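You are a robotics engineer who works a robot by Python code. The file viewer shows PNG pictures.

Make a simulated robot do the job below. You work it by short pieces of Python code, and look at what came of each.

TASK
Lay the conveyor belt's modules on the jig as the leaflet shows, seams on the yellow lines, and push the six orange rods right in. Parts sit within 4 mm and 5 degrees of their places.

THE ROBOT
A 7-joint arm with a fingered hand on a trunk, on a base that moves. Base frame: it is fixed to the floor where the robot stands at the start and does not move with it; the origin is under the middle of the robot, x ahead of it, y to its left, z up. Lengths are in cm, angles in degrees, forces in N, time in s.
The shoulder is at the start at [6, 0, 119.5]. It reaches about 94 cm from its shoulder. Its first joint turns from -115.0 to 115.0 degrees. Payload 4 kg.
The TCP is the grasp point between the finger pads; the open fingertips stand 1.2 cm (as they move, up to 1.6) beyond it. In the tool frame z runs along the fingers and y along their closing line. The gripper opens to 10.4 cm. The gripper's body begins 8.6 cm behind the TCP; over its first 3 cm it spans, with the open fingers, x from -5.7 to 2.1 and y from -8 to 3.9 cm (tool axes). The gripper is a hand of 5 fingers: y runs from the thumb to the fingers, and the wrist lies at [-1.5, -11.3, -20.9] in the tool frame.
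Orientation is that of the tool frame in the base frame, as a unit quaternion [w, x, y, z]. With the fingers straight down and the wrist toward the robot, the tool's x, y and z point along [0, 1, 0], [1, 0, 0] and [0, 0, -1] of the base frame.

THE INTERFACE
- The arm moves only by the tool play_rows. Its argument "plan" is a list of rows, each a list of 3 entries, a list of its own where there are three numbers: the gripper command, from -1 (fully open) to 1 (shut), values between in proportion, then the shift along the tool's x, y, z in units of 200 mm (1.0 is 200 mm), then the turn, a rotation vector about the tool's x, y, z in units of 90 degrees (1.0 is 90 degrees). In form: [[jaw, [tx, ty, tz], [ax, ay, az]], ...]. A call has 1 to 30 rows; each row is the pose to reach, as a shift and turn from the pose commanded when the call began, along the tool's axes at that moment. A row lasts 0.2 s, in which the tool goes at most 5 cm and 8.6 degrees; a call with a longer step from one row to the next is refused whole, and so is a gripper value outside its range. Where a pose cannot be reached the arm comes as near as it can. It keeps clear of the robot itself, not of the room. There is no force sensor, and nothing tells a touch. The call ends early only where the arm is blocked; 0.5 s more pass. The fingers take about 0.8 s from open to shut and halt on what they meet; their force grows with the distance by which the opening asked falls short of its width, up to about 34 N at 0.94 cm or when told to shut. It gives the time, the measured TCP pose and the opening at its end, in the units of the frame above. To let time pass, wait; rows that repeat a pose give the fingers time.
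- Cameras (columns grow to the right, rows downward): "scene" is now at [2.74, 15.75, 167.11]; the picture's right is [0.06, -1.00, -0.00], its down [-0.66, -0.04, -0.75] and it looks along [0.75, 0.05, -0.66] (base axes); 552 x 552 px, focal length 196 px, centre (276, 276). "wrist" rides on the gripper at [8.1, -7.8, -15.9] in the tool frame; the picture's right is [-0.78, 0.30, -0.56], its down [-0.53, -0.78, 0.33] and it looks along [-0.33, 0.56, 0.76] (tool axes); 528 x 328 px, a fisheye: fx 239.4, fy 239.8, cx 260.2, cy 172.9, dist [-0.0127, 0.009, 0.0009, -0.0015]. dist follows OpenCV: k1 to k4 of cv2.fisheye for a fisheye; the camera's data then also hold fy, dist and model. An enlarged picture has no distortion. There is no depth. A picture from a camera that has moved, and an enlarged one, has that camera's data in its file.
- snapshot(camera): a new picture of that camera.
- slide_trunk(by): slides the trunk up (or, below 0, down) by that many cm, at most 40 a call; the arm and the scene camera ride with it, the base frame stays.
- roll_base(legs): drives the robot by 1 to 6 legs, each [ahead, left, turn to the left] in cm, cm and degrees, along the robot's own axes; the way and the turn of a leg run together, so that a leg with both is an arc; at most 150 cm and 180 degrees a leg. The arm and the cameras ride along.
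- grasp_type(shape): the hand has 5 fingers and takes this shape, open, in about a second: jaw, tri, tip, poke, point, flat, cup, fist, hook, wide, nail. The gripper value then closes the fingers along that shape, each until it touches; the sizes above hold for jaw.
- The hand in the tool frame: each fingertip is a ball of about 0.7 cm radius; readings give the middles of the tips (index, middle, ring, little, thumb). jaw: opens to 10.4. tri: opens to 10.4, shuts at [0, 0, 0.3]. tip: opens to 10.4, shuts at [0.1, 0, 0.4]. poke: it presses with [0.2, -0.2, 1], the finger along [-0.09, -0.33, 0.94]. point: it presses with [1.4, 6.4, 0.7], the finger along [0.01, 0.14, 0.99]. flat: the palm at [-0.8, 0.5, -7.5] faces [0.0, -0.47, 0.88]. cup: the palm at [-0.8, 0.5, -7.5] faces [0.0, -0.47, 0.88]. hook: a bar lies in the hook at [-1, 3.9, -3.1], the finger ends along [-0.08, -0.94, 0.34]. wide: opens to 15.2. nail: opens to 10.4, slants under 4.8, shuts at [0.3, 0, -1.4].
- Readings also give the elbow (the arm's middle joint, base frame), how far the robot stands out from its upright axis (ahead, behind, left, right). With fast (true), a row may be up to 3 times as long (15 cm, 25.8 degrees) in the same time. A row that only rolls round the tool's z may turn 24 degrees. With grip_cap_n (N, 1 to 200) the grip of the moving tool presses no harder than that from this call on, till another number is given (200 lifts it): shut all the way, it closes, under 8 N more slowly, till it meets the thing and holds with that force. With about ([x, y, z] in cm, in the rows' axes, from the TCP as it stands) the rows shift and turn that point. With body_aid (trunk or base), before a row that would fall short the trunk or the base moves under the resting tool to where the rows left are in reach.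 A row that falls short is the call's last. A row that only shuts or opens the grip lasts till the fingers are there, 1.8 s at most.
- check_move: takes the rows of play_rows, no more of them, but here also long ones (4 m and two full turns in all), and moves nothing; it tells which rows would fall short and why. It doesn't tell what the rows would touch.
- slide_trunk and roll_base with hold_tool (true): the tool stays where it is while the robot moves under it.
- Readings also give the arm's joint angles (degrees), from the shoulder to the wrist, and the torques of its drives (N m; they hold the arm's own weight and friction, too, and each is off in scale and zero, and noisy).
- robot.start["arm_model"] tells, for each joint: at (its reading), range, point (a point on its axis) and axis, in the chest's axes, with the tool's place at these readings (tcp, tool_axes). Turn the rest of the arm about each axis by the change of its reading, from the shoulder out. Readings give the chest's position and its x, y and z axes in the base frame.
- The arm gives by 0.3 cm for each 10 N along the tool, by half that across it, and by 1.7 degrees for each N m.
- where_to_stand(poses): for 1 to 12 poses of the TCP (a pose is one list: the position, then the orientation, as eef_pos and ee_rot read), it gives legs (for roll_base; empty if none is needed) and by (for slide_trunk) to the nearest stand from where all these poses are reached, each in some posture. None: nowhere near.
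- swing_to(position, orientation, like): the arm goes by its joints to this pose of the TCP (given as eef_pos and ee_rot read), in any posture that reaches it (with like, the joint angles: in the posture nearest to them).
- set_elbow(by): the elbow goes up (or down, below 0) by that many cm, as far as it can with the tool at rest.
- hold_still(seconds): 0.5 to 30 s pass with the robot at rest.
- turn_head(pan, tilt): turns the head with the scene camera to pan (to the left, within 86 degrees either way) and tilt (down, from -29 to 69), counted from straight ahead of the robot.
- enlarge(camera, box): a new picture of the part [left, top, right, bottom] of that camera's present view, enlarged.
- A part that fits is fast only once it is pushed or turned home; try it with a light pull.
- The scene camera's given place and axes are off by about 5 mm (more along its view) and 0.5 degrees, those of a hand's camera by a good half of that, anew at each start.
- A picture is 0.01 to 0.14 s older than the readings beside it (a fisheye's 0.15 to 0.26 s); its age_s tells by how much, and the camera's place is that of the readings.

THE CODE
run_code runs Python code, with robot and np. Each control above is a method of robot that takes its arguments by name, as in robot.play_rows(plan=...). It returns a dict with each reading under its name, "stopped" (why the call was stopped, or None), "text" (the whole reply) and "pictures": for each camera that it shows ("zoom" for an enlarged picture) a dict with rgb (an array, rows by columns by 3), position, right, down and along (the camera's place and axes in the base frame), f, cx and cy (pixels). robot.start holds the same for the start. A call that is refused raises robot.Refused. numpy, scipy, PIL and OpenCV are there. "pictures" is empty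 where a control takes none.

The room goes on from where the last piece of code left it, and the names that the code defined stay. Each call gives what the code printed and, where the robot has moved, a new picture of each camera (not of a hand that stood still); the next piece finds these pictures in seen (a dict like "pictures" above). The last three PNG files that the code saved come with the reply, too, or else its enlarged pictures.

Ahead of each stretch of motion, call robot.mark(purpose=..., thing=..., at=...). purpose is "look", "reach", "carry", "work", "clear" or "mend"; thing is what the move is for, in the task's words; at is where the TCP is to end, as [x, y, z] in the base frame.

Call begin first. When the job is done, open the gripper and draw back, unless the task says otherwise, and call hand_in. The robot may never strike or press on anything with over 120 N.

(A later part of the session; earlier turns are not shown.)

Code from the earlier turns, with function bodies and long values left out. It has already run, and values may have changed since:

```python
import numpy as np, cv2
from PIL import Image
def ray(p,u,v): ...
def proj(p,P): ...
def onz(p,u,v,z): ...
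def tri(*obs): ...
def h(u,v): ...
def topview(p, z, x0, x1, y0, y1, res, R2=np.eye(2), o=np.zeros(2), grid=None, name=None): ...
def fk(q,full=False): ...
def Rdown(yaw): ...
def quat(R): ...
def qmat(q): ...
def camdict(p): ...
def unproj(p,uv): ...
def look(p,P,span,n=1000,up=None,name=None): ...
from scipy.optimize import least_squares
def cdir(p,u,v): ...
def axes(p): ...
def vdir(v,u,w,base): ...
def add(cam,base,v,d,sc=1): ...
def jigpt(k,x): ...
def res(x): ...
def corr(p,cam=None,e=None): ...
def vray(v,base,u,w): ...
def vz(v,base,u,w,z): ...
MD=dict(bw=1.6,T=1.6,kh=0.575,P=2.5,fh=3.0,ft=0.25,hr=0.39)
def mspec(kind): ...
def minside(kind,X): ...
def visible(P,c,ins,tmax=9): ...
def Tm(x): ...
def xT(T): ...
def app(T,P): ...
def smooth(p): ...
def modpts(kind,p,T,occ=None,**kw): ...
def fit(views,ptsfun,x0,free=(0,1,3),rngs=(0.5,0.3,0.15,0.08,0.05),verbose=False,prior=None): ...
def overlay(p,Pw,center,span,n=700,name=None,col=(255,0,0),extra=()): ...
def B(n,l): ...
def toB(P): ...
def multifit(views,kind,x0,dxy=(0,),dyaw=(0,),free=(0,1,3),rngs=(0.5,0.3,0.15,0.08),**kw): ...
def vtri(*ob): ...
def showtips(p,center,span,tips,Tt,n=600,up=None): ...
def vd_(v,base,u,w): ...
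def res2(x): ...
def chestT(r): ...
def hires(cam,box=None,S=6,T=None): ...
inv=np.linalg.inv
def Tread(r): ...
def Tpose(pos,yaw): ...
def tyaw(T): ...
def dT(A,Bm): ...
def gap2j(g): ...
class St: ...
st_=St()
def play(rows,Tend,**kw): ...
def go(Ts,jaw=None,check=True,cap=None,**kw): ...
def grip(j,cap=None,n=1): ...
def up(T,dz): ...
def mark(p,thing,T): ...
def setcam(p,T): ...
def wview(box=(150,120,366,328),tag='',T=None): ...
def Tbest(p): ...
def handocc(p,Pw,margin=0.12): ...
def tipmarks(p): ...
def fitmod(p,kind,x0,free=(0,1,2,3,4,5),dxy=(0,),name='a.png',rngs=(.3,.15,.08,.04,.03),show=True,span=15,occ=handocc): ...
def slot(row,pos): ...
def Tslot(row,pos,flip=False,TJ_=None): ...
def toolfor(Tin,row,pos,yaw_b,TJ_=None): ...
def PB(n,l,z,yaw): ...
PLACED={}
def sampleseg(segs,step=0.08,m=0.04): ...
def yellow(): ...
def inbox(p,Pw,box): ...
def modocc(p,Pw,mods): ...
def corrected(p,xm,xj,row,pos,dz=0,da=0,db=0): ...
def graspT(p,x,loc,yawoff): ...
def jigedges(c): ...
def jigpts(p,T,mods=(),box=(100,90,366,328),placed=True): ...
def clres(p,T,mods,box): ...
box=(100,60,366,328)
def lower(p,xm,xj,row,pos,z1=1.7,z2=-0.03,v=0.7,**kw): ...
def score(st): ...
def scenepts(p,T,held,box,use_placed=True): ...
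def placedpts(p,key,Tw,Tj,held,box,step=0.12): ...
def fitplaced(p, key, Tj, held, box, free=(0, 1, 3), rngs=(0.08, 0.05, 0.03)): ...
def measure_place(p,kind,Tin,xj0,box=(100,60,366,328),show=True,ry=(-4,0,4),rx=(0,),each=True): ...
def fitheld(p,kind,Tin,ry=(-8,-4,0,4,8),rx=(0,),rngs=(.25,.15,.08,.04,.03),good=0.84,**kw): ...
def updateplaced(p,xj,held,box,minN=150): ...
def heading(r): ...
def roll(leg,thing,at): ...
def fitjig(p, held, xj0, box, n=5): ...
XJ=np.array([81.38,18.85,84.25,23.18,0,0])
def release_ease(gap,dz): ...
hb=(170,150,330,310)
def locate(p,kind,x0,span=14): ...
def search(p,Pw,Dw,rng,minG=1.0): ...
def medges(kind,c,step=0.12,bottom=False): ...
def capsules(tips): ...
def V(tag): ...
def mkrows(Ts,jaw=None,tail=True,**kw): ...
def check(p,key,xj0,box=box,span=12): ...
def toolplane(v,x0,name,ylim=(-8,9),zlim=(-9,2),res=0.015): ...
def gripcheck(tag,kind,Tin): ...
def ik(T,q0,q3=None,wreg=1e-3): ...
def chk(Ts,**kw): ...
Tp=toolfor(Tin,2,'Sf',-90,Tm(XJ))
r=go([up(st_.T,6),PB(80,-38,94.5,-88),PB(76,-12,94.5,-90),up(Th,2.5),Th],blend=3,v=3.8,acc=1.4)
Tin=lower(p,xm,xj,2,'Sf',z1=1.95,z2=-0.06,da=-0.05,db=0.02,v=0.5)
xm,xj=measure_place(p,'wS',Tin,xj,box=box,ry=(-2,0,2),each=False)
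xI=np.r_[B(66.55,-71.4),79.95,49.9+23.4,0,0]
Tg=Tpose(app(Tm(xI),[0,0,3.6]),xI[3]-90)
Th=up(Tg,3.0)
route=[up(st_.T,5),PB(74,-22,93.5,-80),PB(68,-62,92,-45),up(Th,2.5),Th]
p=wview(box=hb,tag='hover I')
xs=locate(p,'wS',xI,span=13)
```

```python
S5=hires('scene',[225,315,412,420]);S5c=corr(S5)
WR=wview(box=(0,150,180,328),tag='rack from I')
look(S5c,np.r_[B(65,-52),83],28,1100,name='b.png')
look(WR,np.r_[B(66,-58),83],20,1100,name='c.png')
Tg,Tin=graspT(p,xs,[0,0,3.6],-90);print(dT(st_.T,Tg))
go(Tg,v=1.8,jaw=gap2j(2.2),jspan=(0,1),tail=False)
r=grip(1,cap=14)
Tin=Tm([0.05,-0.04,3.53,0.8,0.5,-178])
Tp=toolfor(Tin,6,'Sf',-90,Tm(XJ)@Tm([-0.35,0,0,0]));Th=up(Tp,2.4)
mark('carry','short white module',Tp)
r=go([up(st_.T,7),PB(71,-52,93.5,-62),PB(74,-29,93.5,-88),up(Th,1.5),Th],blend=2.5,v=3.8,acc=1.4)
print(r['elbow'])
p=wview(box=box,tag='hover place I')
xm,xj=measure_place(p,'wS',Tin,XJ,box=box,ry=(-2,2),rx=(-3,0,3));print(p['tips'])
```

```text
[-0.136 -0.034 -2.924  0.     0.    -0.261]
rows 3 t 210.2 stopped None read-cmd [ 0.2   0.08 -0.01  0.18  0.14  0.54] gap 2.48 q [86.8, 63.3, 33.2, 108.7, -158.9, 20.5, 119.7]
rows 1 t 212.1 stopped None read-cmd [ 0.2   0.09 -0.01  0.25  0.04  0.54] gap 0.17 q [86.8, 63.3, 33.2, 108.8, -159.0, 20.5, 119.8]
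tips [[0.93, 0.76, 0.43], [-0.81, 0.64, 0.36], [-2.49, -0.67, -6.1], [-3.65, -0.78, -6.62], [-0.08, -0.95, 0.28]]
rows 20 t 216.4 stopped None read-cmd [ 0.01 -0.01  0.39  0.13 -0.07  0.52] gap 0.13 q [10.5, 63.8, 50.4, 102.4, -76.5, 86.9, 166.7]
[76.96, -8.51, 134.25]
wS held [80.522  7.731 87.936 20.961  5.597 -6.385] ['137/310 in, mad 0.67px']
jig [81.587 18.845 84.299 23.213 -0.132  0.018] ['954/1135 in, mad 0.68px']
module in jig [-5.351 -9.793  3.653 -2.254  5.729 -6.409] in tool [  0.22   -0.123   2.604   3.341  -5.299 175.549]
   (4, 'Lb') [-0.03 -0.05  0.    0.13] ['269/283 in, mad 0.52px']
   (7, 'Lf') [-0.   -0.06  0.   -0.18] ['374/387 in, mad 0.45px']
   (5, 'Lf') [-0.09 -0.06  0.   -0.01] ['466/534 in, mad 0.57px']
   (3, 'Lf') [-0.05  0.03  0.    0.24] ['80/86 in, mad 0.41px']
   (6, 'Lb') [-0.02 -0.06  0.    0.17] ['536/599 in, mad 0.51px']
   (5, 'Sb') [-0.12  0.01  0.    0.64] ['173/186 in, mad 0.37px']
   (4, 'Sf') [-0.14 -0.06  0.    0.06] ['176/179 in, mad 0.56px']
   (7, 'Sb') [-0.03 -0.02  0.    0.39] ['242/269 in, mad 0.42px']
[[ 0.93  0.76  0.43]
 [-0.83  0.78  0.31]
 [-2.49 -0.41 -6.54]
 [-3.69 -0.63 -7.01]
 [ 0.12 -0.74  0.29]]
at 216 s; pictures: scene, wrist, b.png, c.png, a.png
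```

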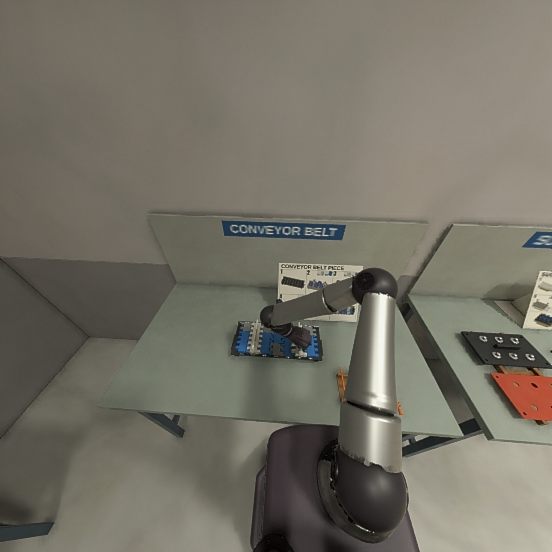

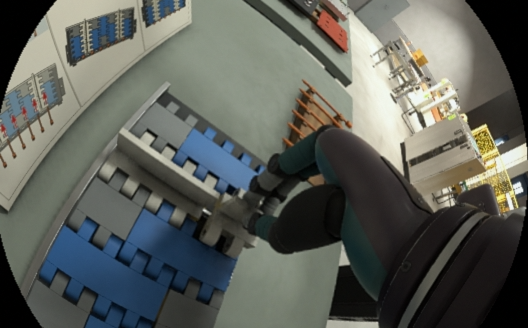

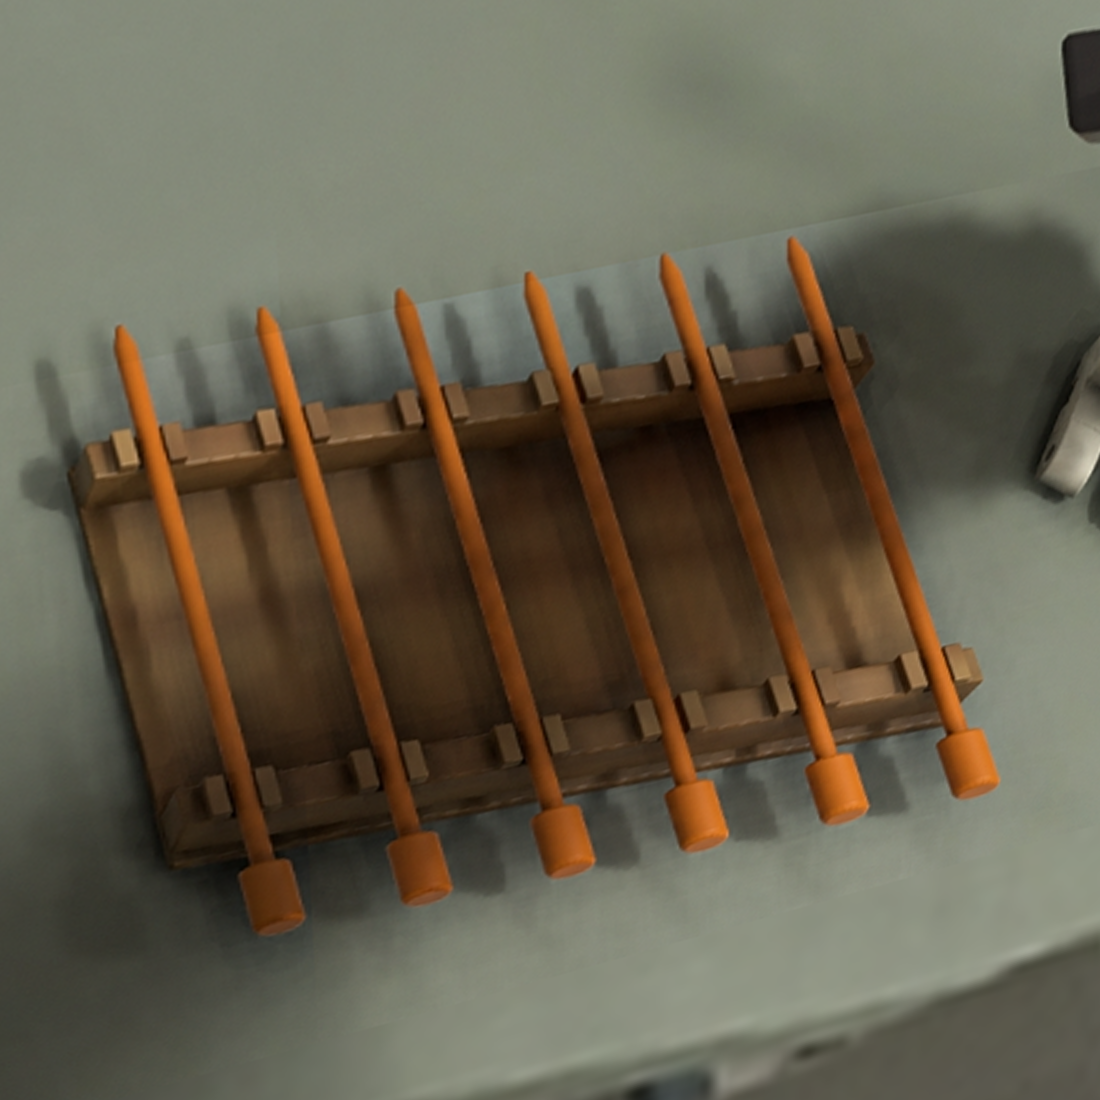

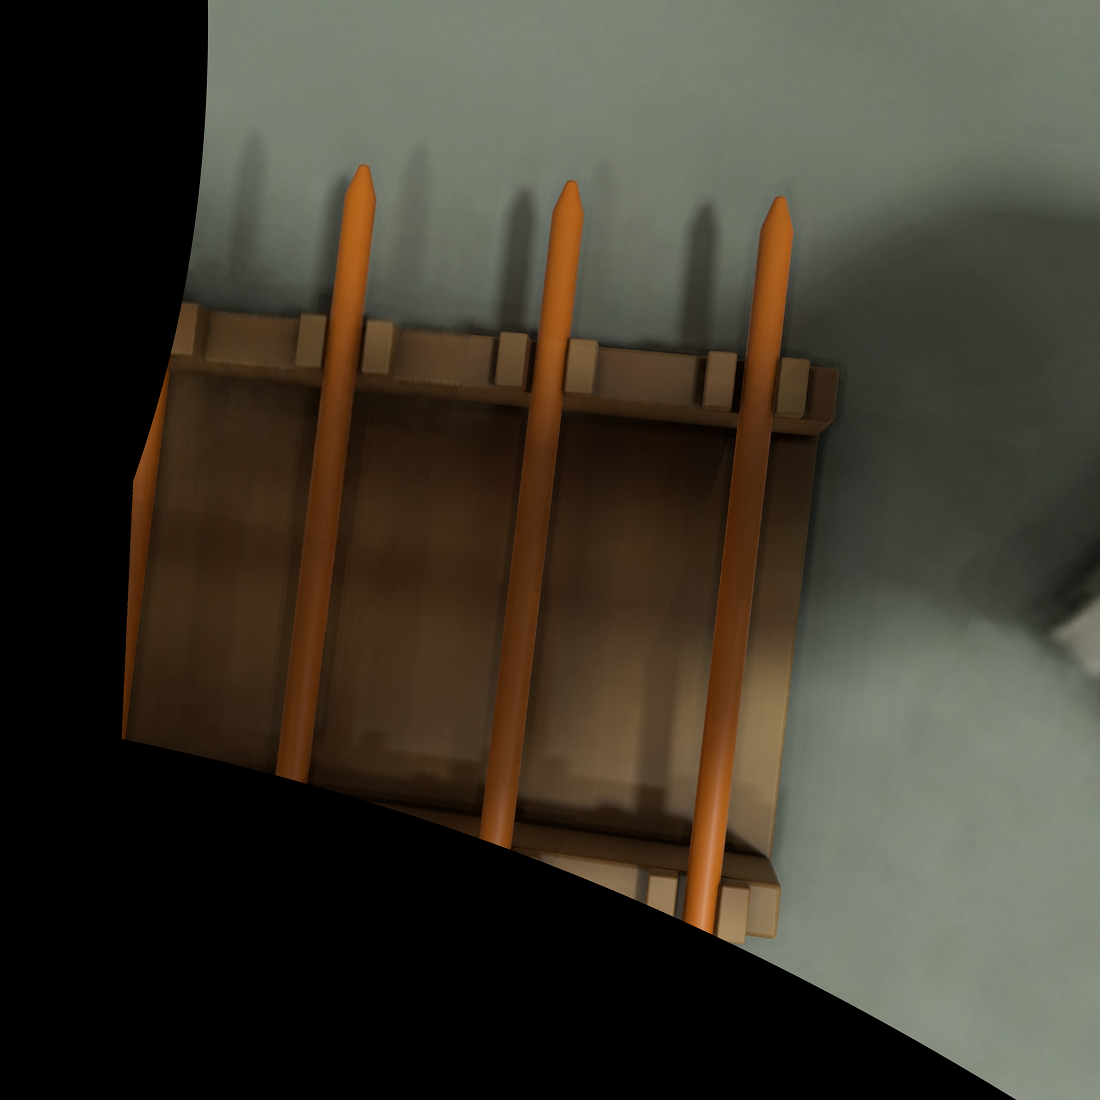

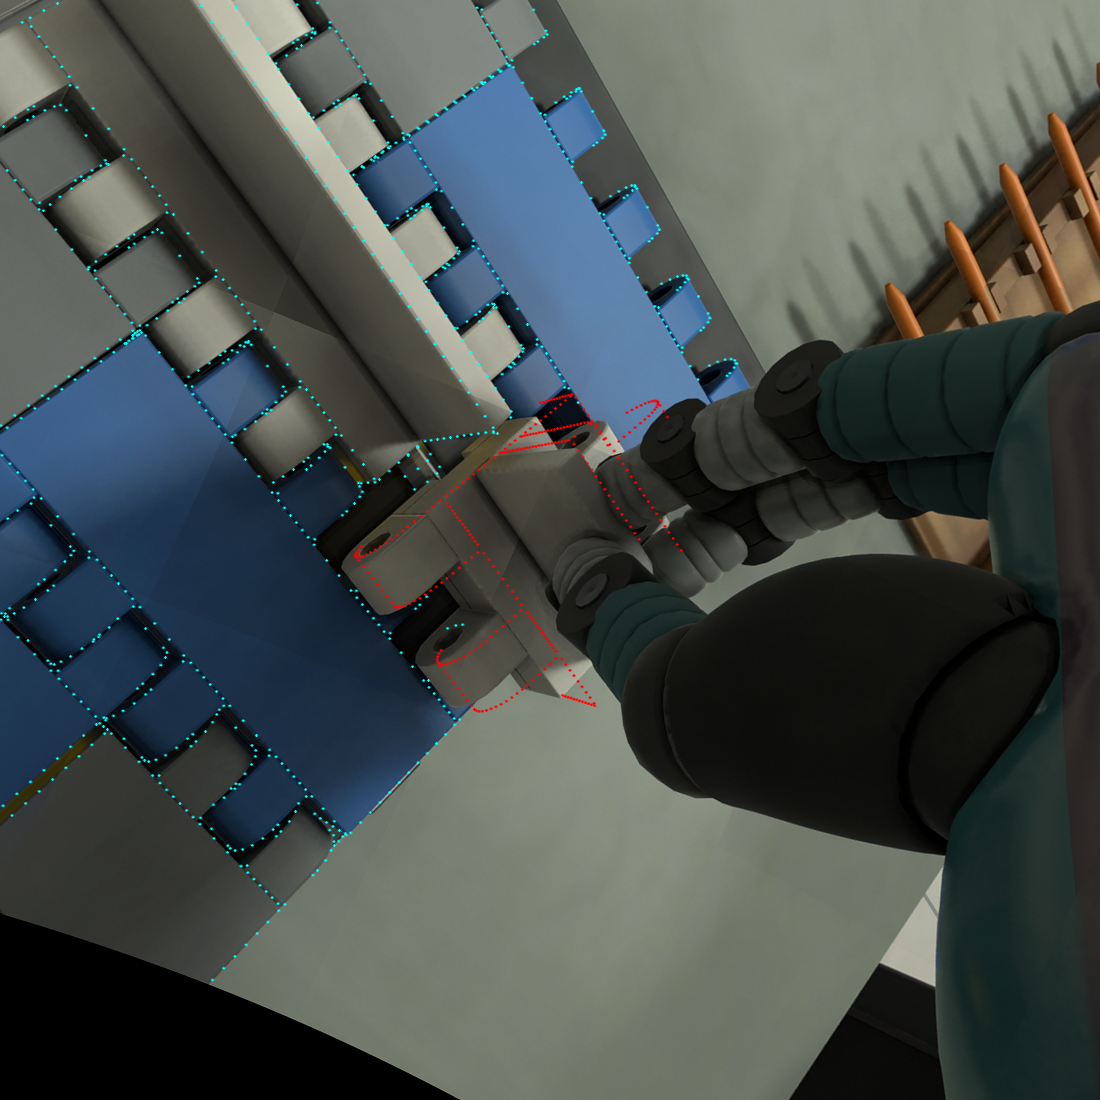

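```python
import inspect
print(p['tag'],p['tips'],p['r'].get('opening'),st_.r['text'])
Tn=p['Tt']@Tm([0.05,-0.04,3.53,0.8,0.5,-178])
look(p,Tn[:3,3]+[0,0,1.5],16,1000,name='a.png')
Image.fromarray(p['rgb']).resize((p['rgb'].shape[1]*2//3,p['rgb'].shape[0]*2//3)).save('b.png')
print(xm,xj)
```

```text
hover place I [[ 0.93  0.76  0.43]
 [-0.83  0.78  0.31]
 [-2.49 -0.41 -6.54]
 [-3.69 -0.63 -7.01]
 [ 0.12 -0.74  0.29]] None t: 216.4
eef_pos: [80.36, 7.61, 90.74]
ee_rot: [0.017, 0.977, 0.212, 0.0]
finger_gap: 0.13
shape: tri
fingertips: [[0.93, 0.76, 0.43], [-0.83, 0.78, 0.31], [-2.49, -0.41, -6.54], [-3.69, -0.63, -7.01], [0.12, -0.74, 0.29]]
joint angles: [10.5, 63.8, 50.4, 102.4, -76.5, 86.9, 166.7]
joint torques: [-0.36, -13.25, 3.4, -1.39, 0.2, -0.7, -0.1]
elbow: [76.96, -8.51, 134.25]
joints allow a turn about the tool's z of: [120.0, -360.0]
trunk travel left (down, up): [-76.7, 22.3]
robot x, y, heading: [41.33, -17.67, 23.9]
stands out: [49.2, 27.6, 27.6, 27.6]
chest position: [41.25, -17.95, 118.79]
chest axes: [[0.9148, 0.4038, -0.001], [-0.4038, 0.9148, -0.0005], [0.0007, 0.0009, 1.0]]
head pan, tilt: [3.6, 41.5]
[80.522  7.731 87.936 20.961  5.597 -6.385] [81.587 18.845 84.299 23.213 -0.132  0.018]
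at 216 s; pictures: a.png
```

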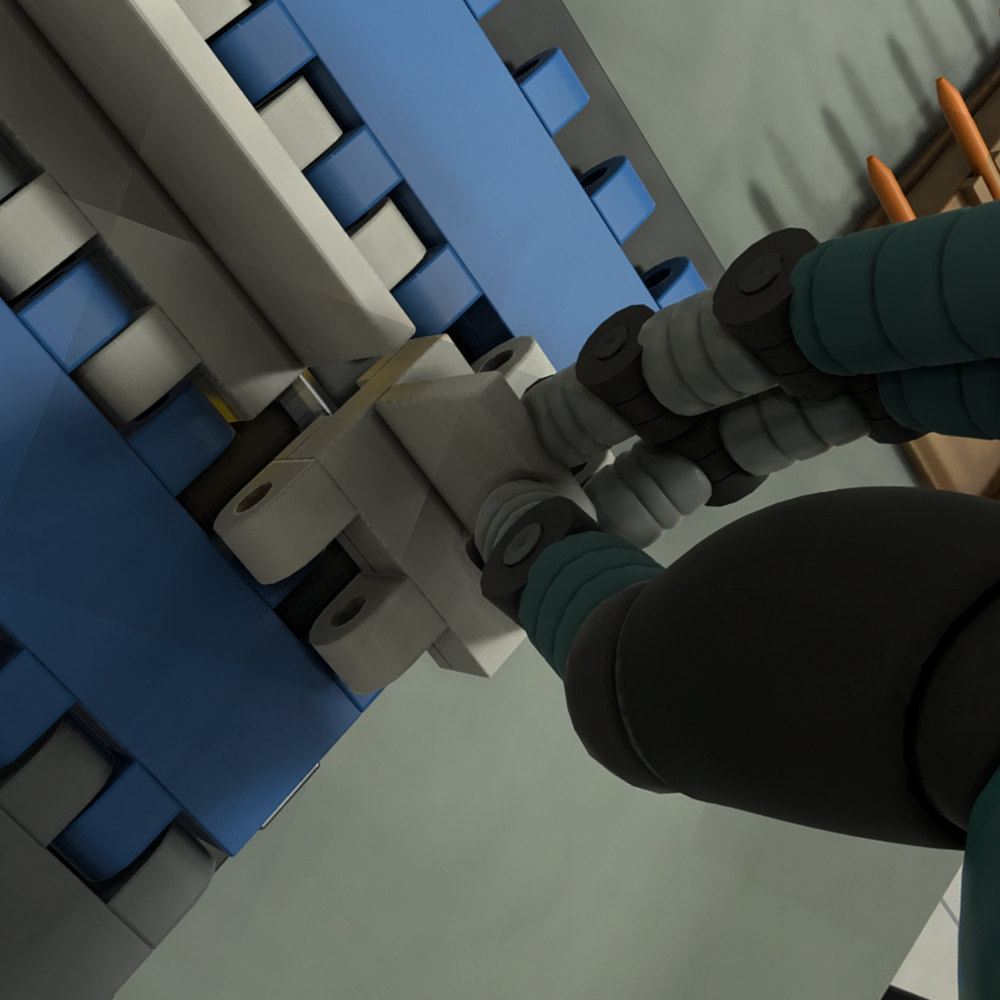

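```python
Tin0=Tm([0.05,-0.04,3.53,0.8,0.5,-178])
xm=fitheld(p,'wS',Tin0,ry=(-16,-8,0,8,16),rx=(-20,-14,-8,0,8,14,20))
print('in tool',xT(inv(p['Tt'])@Tm(xm)),'in jig',xT(inv(Tm(xj))@Tm(xm)))
overlay(p,app(Tm(xm),modpts('wS',p,Tm(xm),occ=handocc)[0]),xm[:3],12,1000,'a.png')
sc=robot.snapshot(camera='scene')['pictures']['scene']
uv=proj(camdict(sc),xm[:3]);print(uv)
S6=corr(hires('scene',[uv[0]-44,uv[1]-44,uv[0]+44,uv[1]+44]))
overlay(S6,app(Tm(xm),modpts('wS',S6,Tm(xm))[0])[::3],xm[:3],24,900,'b.png')
```

```text
wS held [ 80.219   6.465  88.388  13.144  13.416 -26.571] ['118/246 in, mad 0.40px']
in tool [ -0.584   0.918   2.192  10.877 -13.378 155.432] in jig [ -6.128 -10.837   4.107 -10.078  13.543 -26.613]
[303.879 347.628]
at 216 s; pictures: a.png, b.png
```

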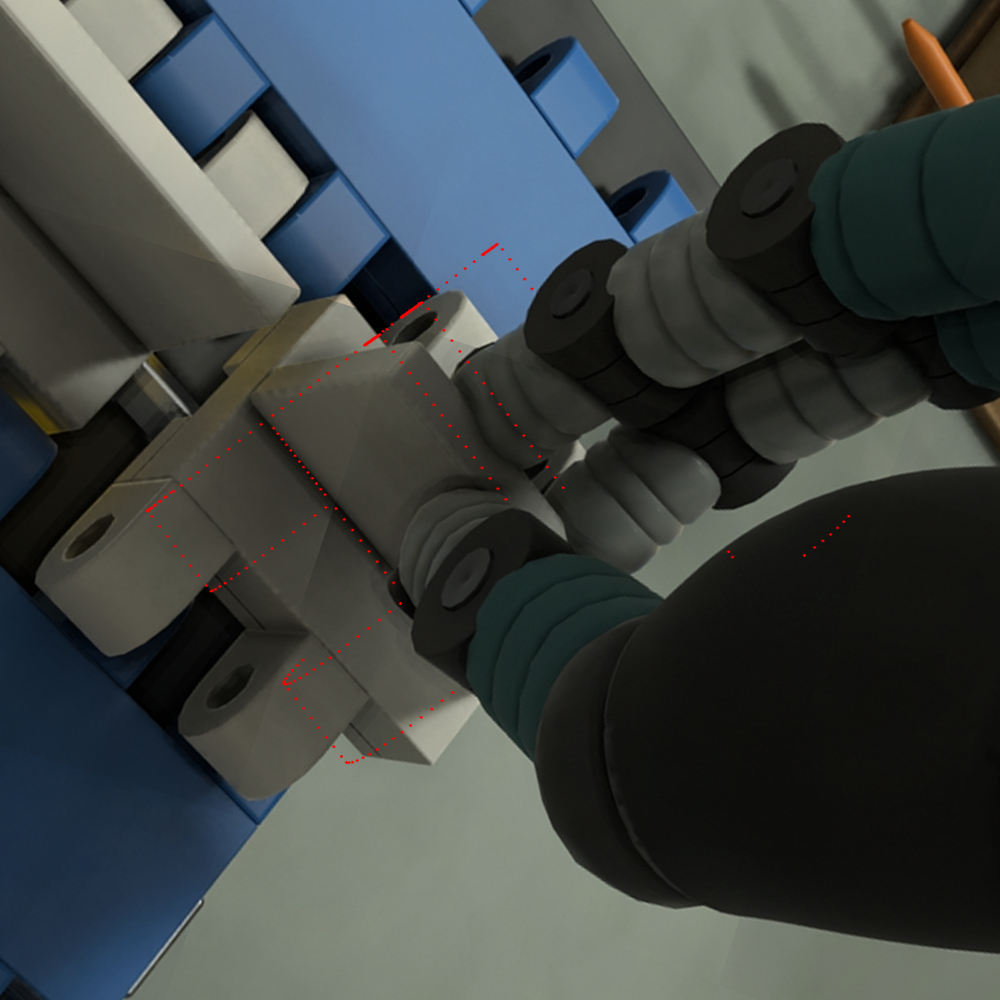

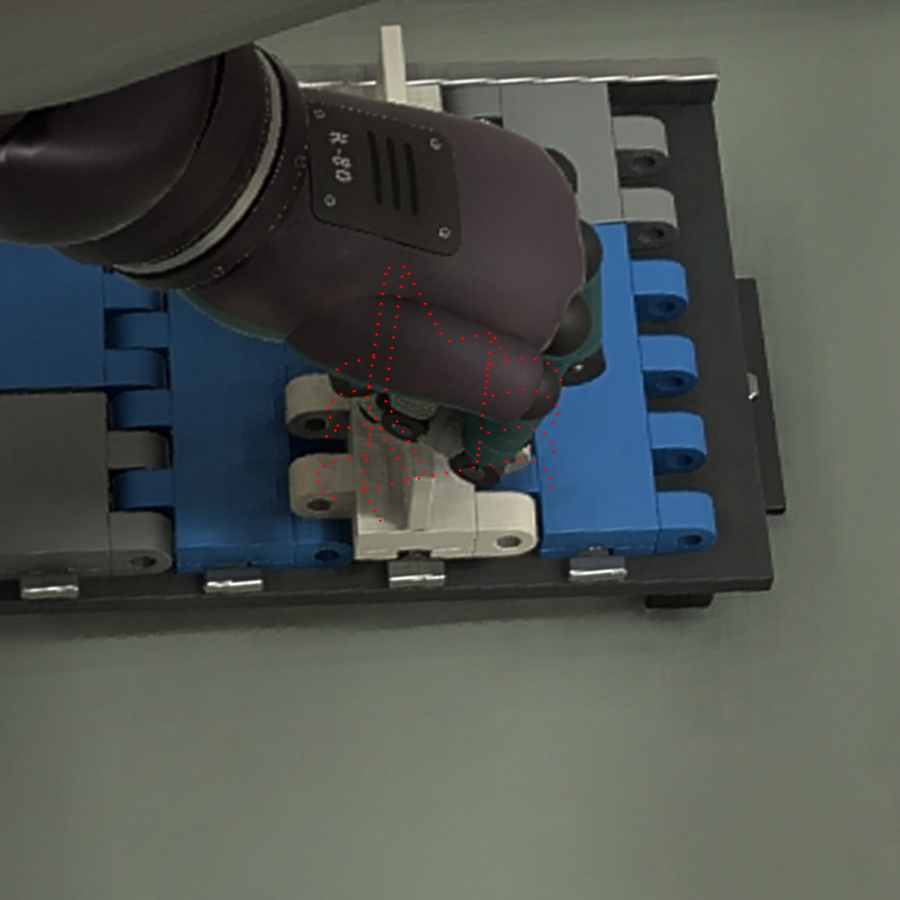

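```python
v1=look(p,Tn[:3,3]+[0,0,1.5],11,1100,name='a.png')
v2=look(S6,[80.5,7.7,86.5],11,1100,name='b.png')
```

```text
at 216 s; pictures: a.png, b.png
```

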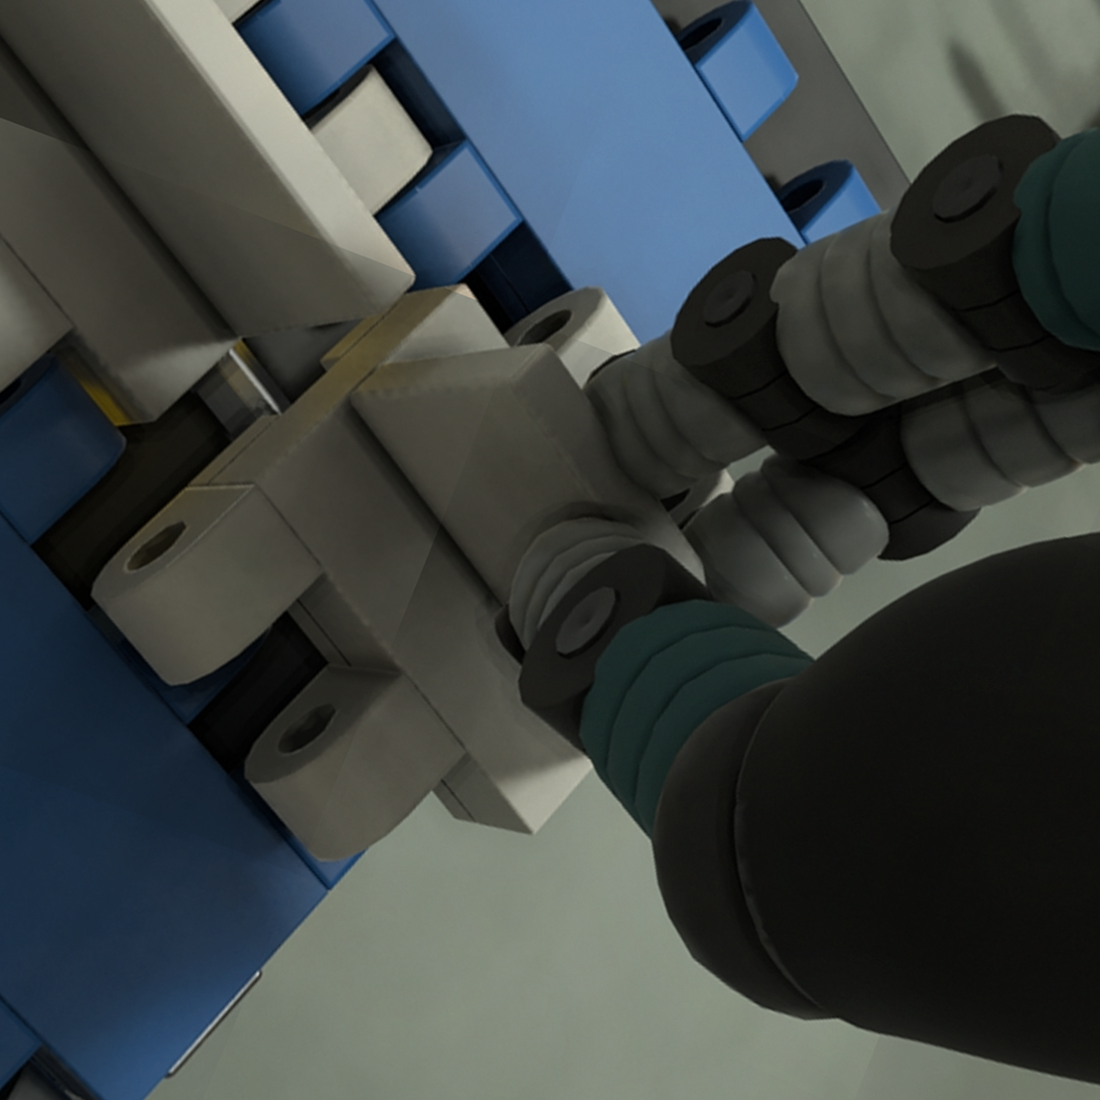

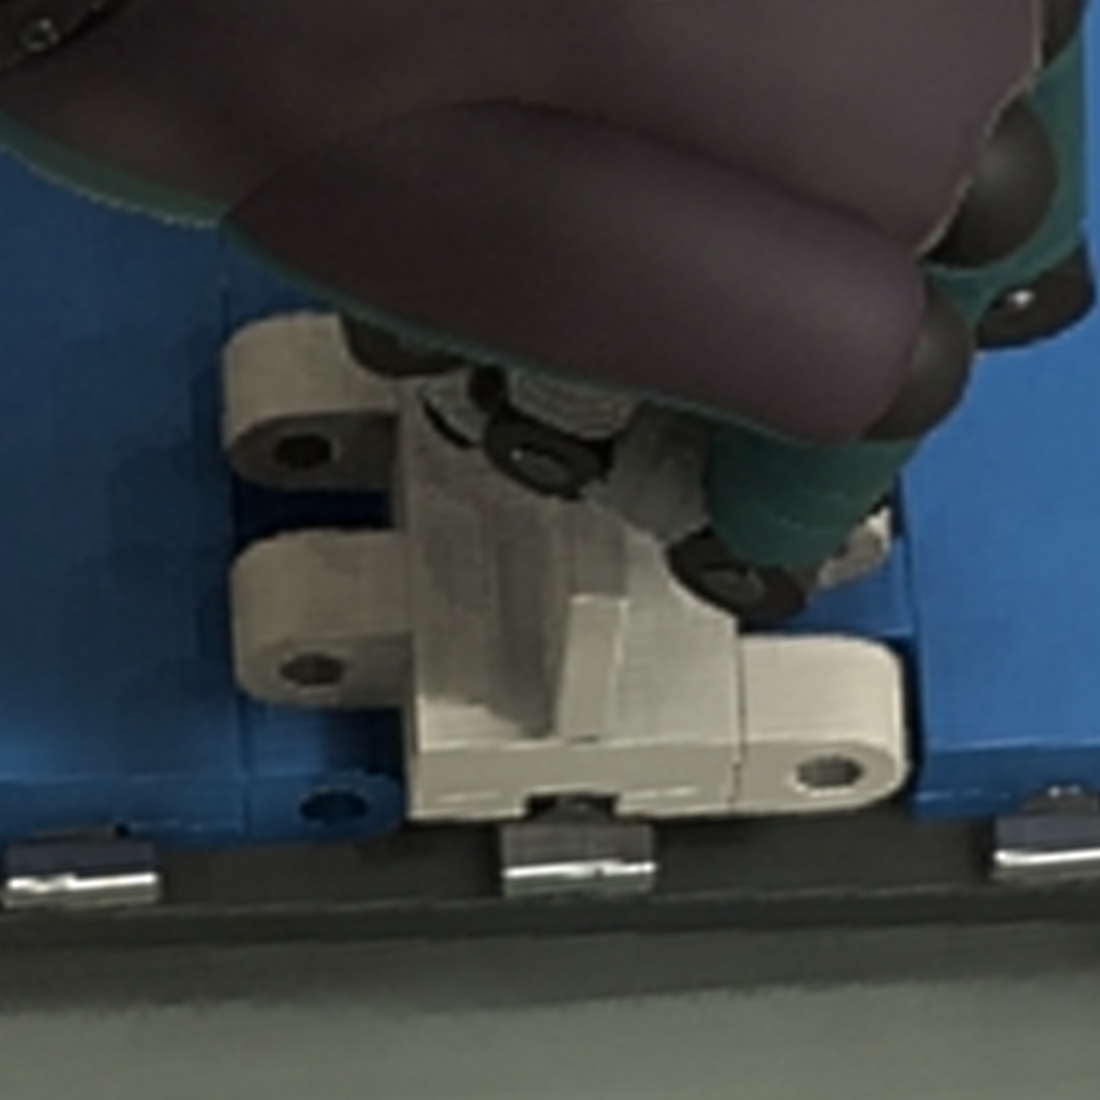

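```python
print(MD,mspec('wS'));hl=mspec('wS')[0];ft=MD['ft']
c1=[((hl,1.6,1.6),(252,484)),((-hl,1.6,1.6),(531,832)),((hl,-1.6,1.6),(466,284)),((-hl,1.6,0),(455,817)),((hl,-ft,4.6),(548,346)),((hl,ft,4.6),(513,378)),((hl,2.5,.8),(157,547)),((hl-2.5,2.5,.8),(308,728))]
c2=[((-hl,1.6,1.6),(419,751)),((-hl,-1.6,1.6),(741,738)),((-hl,1.6,0),(410,818)),((-hl,-2.5,.8),(829,773)),((-hl,ft,4.6),(571,599)),((-hl,-ft,4.6),(629,599))]
def res(x,w2=0.3):
    T=Tm(x);return np.r_[np.concatenate([proj(v1,app(T,np.array(a,float)))-b for a,b in c1]),w2*np.concatenate([proj(v2,app(T,np.array(a,float)))-b for a,b in c2])]
s=least_squares(res,[80.4,7.6,87,23,0,0]);print(s.x,res(s.x,1).round(0))
xm,st=fit([p],lambda p,T:modpts('wS',p,T,occ=handocc),s.x,free=range(6),rngs=(.15,.08,.04,.03));print(xm,st)
print('in tool',xT(inv(p['Tt'])@Tm(xm)),'in jig',xT(inv(Tm(xj))@Tm(xm)))
overlay(p,app(Tm(xm),modpts('wS',p,Tm(xm),occ=handocc)[0]),xm[:3],12,1000,'a.png')
```

```text
{'bw': 1.6, 'T': 1.6, 'kh': 0.575, 'P': 2.5, 'fh': 3.0, 'ft': 0.25, 'hr': 0.39} (2.45, [(1.8750000000000002, 1), (-0.6249999999999998, 1), (-1.8750000000000002, -1), (0.6249999999999998, -1)], True)
[80.292  7.539 85.896 23.183 -0.711 -0.14 ] [ 3.  1.  3.  3. -1. -4. -1. -1. -0. -2. -1.  2. -1. -1. -1. -1. -5. -1. -1.  5. -4.  5. -4.  4. -1.  5. -6.  4.]
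[80.25   7.51  85.825 22.559  0.065  0.236] ['260/297 in, mad 0.50px']
in tool [  -0.104   -0.105    4.72     1.931    0.283 -177.848] in jig [-5.693 -9.89   1.542 -0.654  0.198  0.216]
at 216 s; pictures: a.png
```

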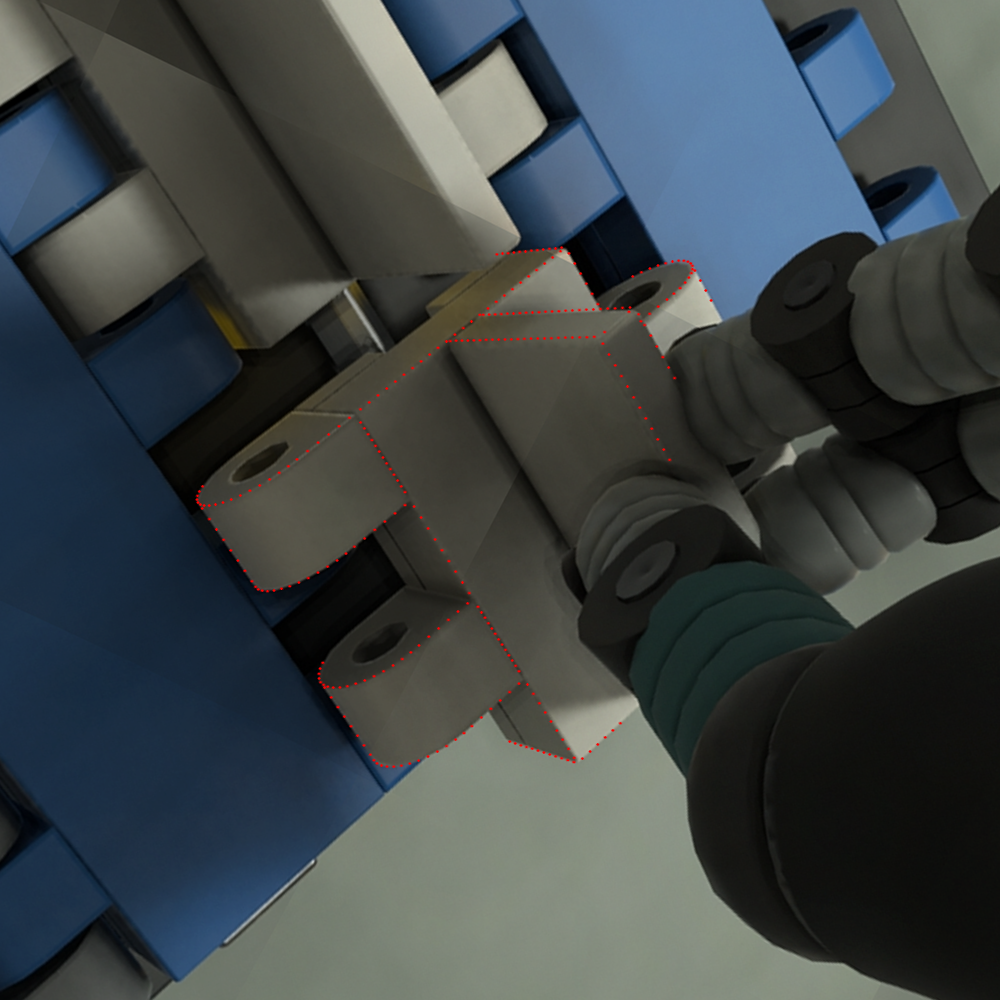

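```python
print(gap2j(1.4), st_.j)
Tg=st_.T.copy();Tg[:3,3]+=Tg[:3,:3]@np.array([-0.05,-0.05,0]);Tg[2,3]-=1.35
mark('mend','short white module',Tg)
grip(gap2j(1.4))
go(Tg,jaw=gap2j(1.4),v=0.8,tail=False)
grip(1,cap=12,n=2)
p=wview(box,'regrip I')
xm,st=fit([p],lambda p,T:modpts('wS',p,T,occ=handocc),xm,free=range(6),rngs=(.3,.15,.08,.04,.03));print(xm,st)
xm,xj=measure_place(p,'wS',inv(p['Tt'])@Tm(xm),xj,box,ry=(0,),each=False)
```

```text
0.7307692307692308 1.0
rows 1 t 218.5 stopped None read-cmd [-0.12 -0.15 -0.07  0.19  0.18  0.62] gap 1.47 q [10.5, 64.1, 50.1, 102.5, -76.7, 86.5, 166.8]
tips [[0.94, 1.45, 0.43], [-0.75, 1.45, 0.44], [-2.47, -0.72, -5.55], [-3.56, -0.85, -6.18], [0.02, -1.47, 0.27]]
rows 2 t 219.4 stopped None read-cmd [-0.3  -0.08 -0.02  0.08  0.16  0.62] gap 1.47 q [10.2, 66.0, 49.6, 102.1, -78.1, 86.2, 167.8]
rows 2 t 221.1 stopped None read-cmd [-0.28 -0.08 -0.01  0.1   0.05  0.63] gap 0.1 q [10.2, 66.0, 49.6, 102.1, -78.1, 86.2, 167.8]
tips [[0.87, 0.72, 0.37], [-0.89, 0.81, 0.3], [-2.55, -0.68, -6.29], [-3.59, -0.81, -6.84], [-0.13, -0.92, 0.29]]
[80.19   7.732 86.147 24.051  3.429  0.746] ['133/309 in, mad 0.73px']
wS held [80.046  7.527 86.053 27.786  1.649  1.128] ['259/306 in, mad 0.41px']
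jig [81.435 18.871 84.511 23.324 -0.1    0.091] ['898/1085 in, mad 0.70px']
module in jig [-5.764 -9.865  1.568  4.459  1.756  1.045] in tool [  -0.093   -0.063    2.942   -3.231   -1.018 -177.025]
at 221 s; pictures: scene, wrist, a.png
```

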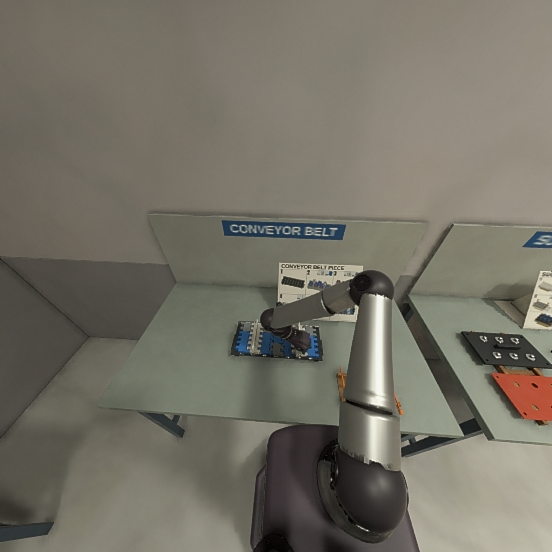

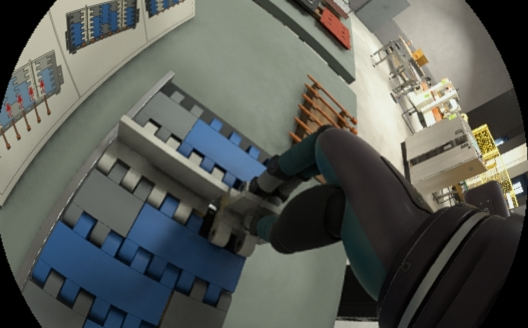

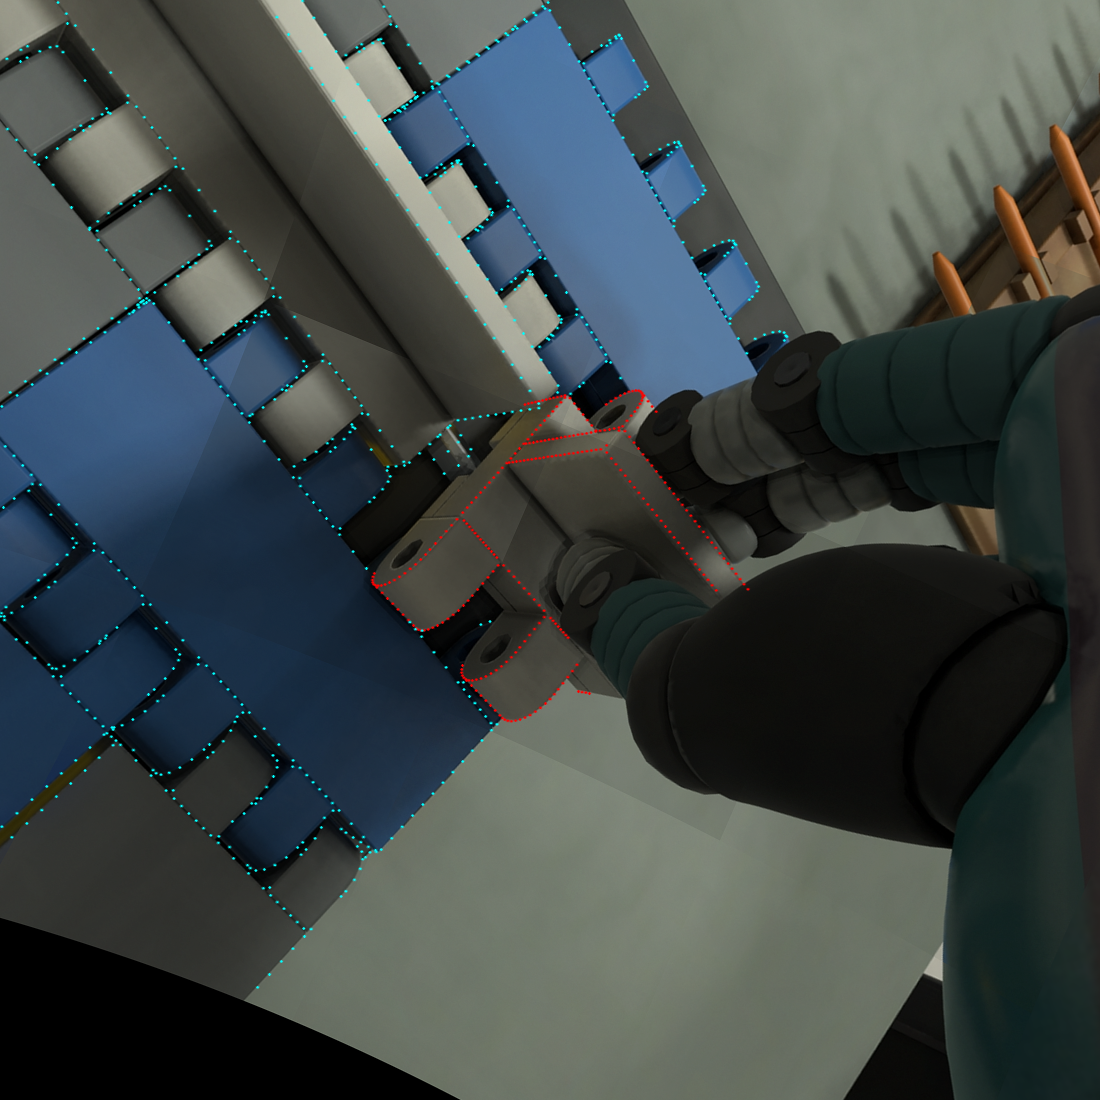

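```python
T1=corrected(p,xm,xj,6,'Sf',dz=1.95,da=-0.12,db=-0.04);print(dT(st_.T,T1))
mark('carry','short white module',corrected(p,xm,xj,6,'Sf',dz=0))
Tin=inv(p['Tt'])@Tm(xm)
go([up(st_.T,0.35),T1],v=0.5,w=2,blend=0.2)
p=wview(box,'hover place I2')
xm,xj=measure_place(p,'wS',Tin,xj,box,ry=(-3,0,3),each=False)
```

```text
[ 0.564  0.094  0.385 -0.2   -2.032 -4.444]
rows 4 t 222.3 stopped None read-cmd [-0.08 -0.03 -0.07  0.03 -0.05  0.57] gap 0.1 q [9.1, 66.1, 48.9, 100.1, -76.4, 87.5, 171.1]
wS held [80.772  7.657 86.38  23.445  0.024  0.904] ['257/305 in, mad 0.50px']
jig [81.627 18.878 84.583 23.068 -0.397  0.082] ['914/1086 in, mad 0.68px']
module in jig [-5.171 -9.986  1.847  0.376  0.422  0.825] in tool [  -0.127   -0.1      2.963   -3.421   -1.196 -176.105]
at 222 s; pictures: scene, wrist, a.png
```

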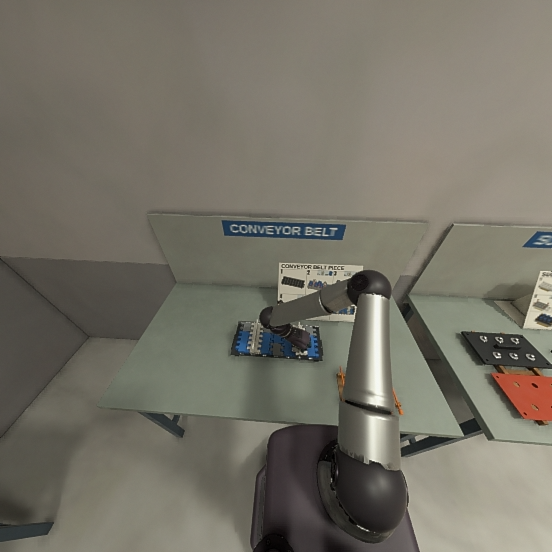

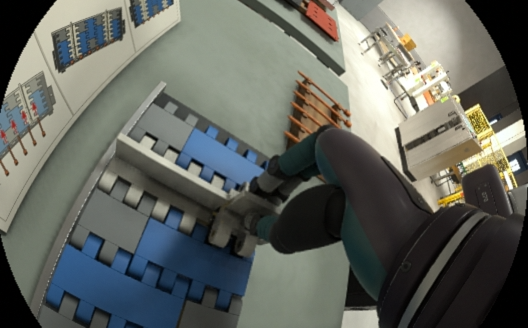

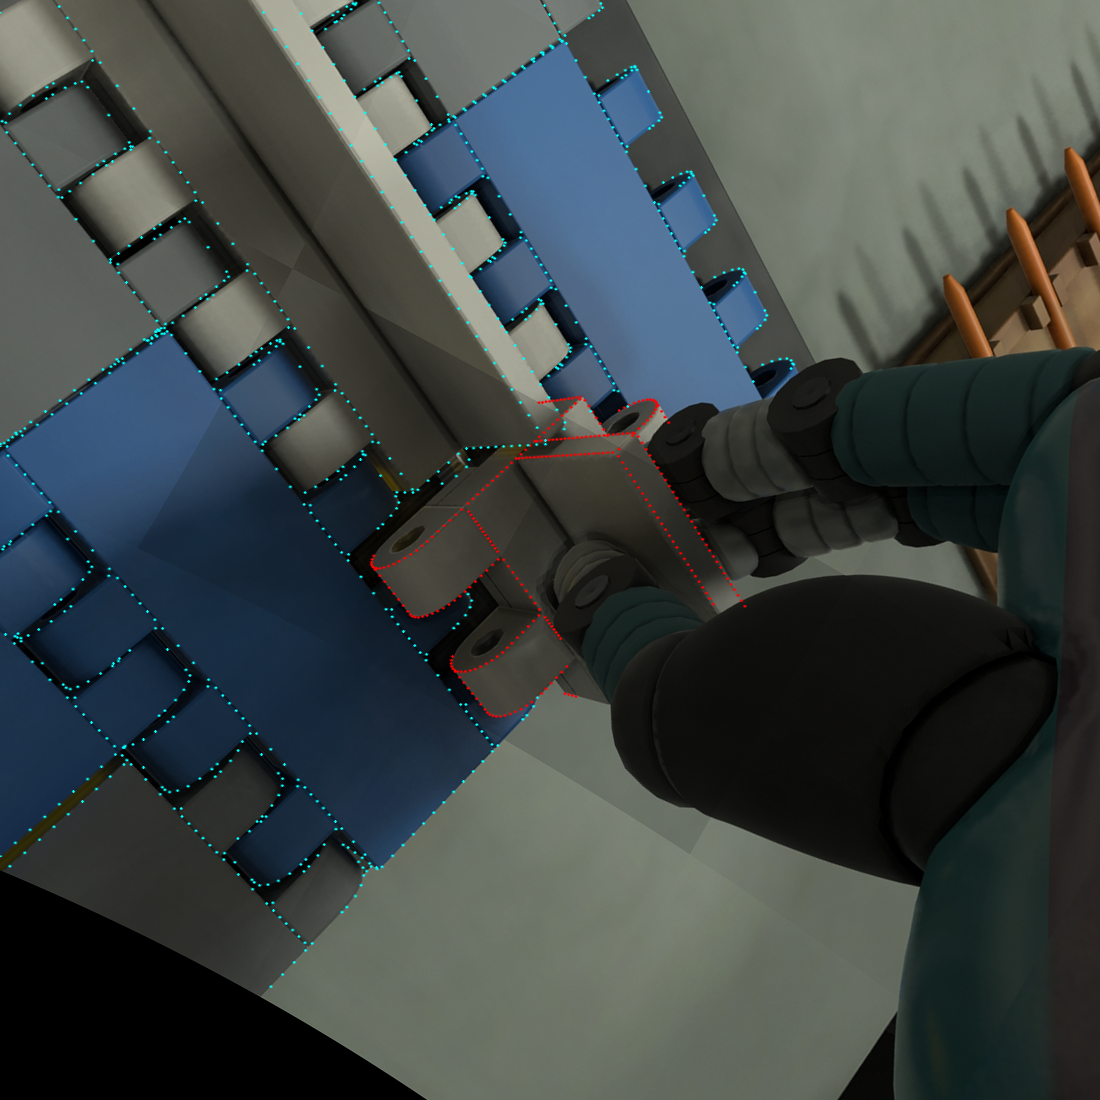

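```python
Tin=lower(p,xm,xj,6,'Sf',z1=1.8,z2=-0.06,da=-0.04,db=-0.04)
p=wview(box,'down I')
xm,xj=measure_place(p,'wS',Tin,xj,box,ry=(-3,0,3),each=False)
```

```text
corr [ 0.115  0.037 -1.907 -0.596 -0.706 -0.378]
rows 6 t 223.6 stopped None read-cmd [-0.12  0.05 -0.01  0.15  0.09  0.36] gap 0.1 q [7.6, 68.2, 46.9, 98.9, -77.4, 86.5, 172.6]
wS held [80.732  7.427 84.233 22.81   3.724 -0.44 ] ['188/298 in, mad 0.65px']
jig [81.561 18.909 84.36  23.118 -0.187  0.061] ['842/1057 in, mad 0.76px']
module in jig [ -5.271 -10.235  -0.099  -0.312   3.911  -0.503] in tool [  -0.382    0.098    3.242   -3.624   -5.222 -176.781]
at 224 s; pictures: scene, wrist, a.png
```

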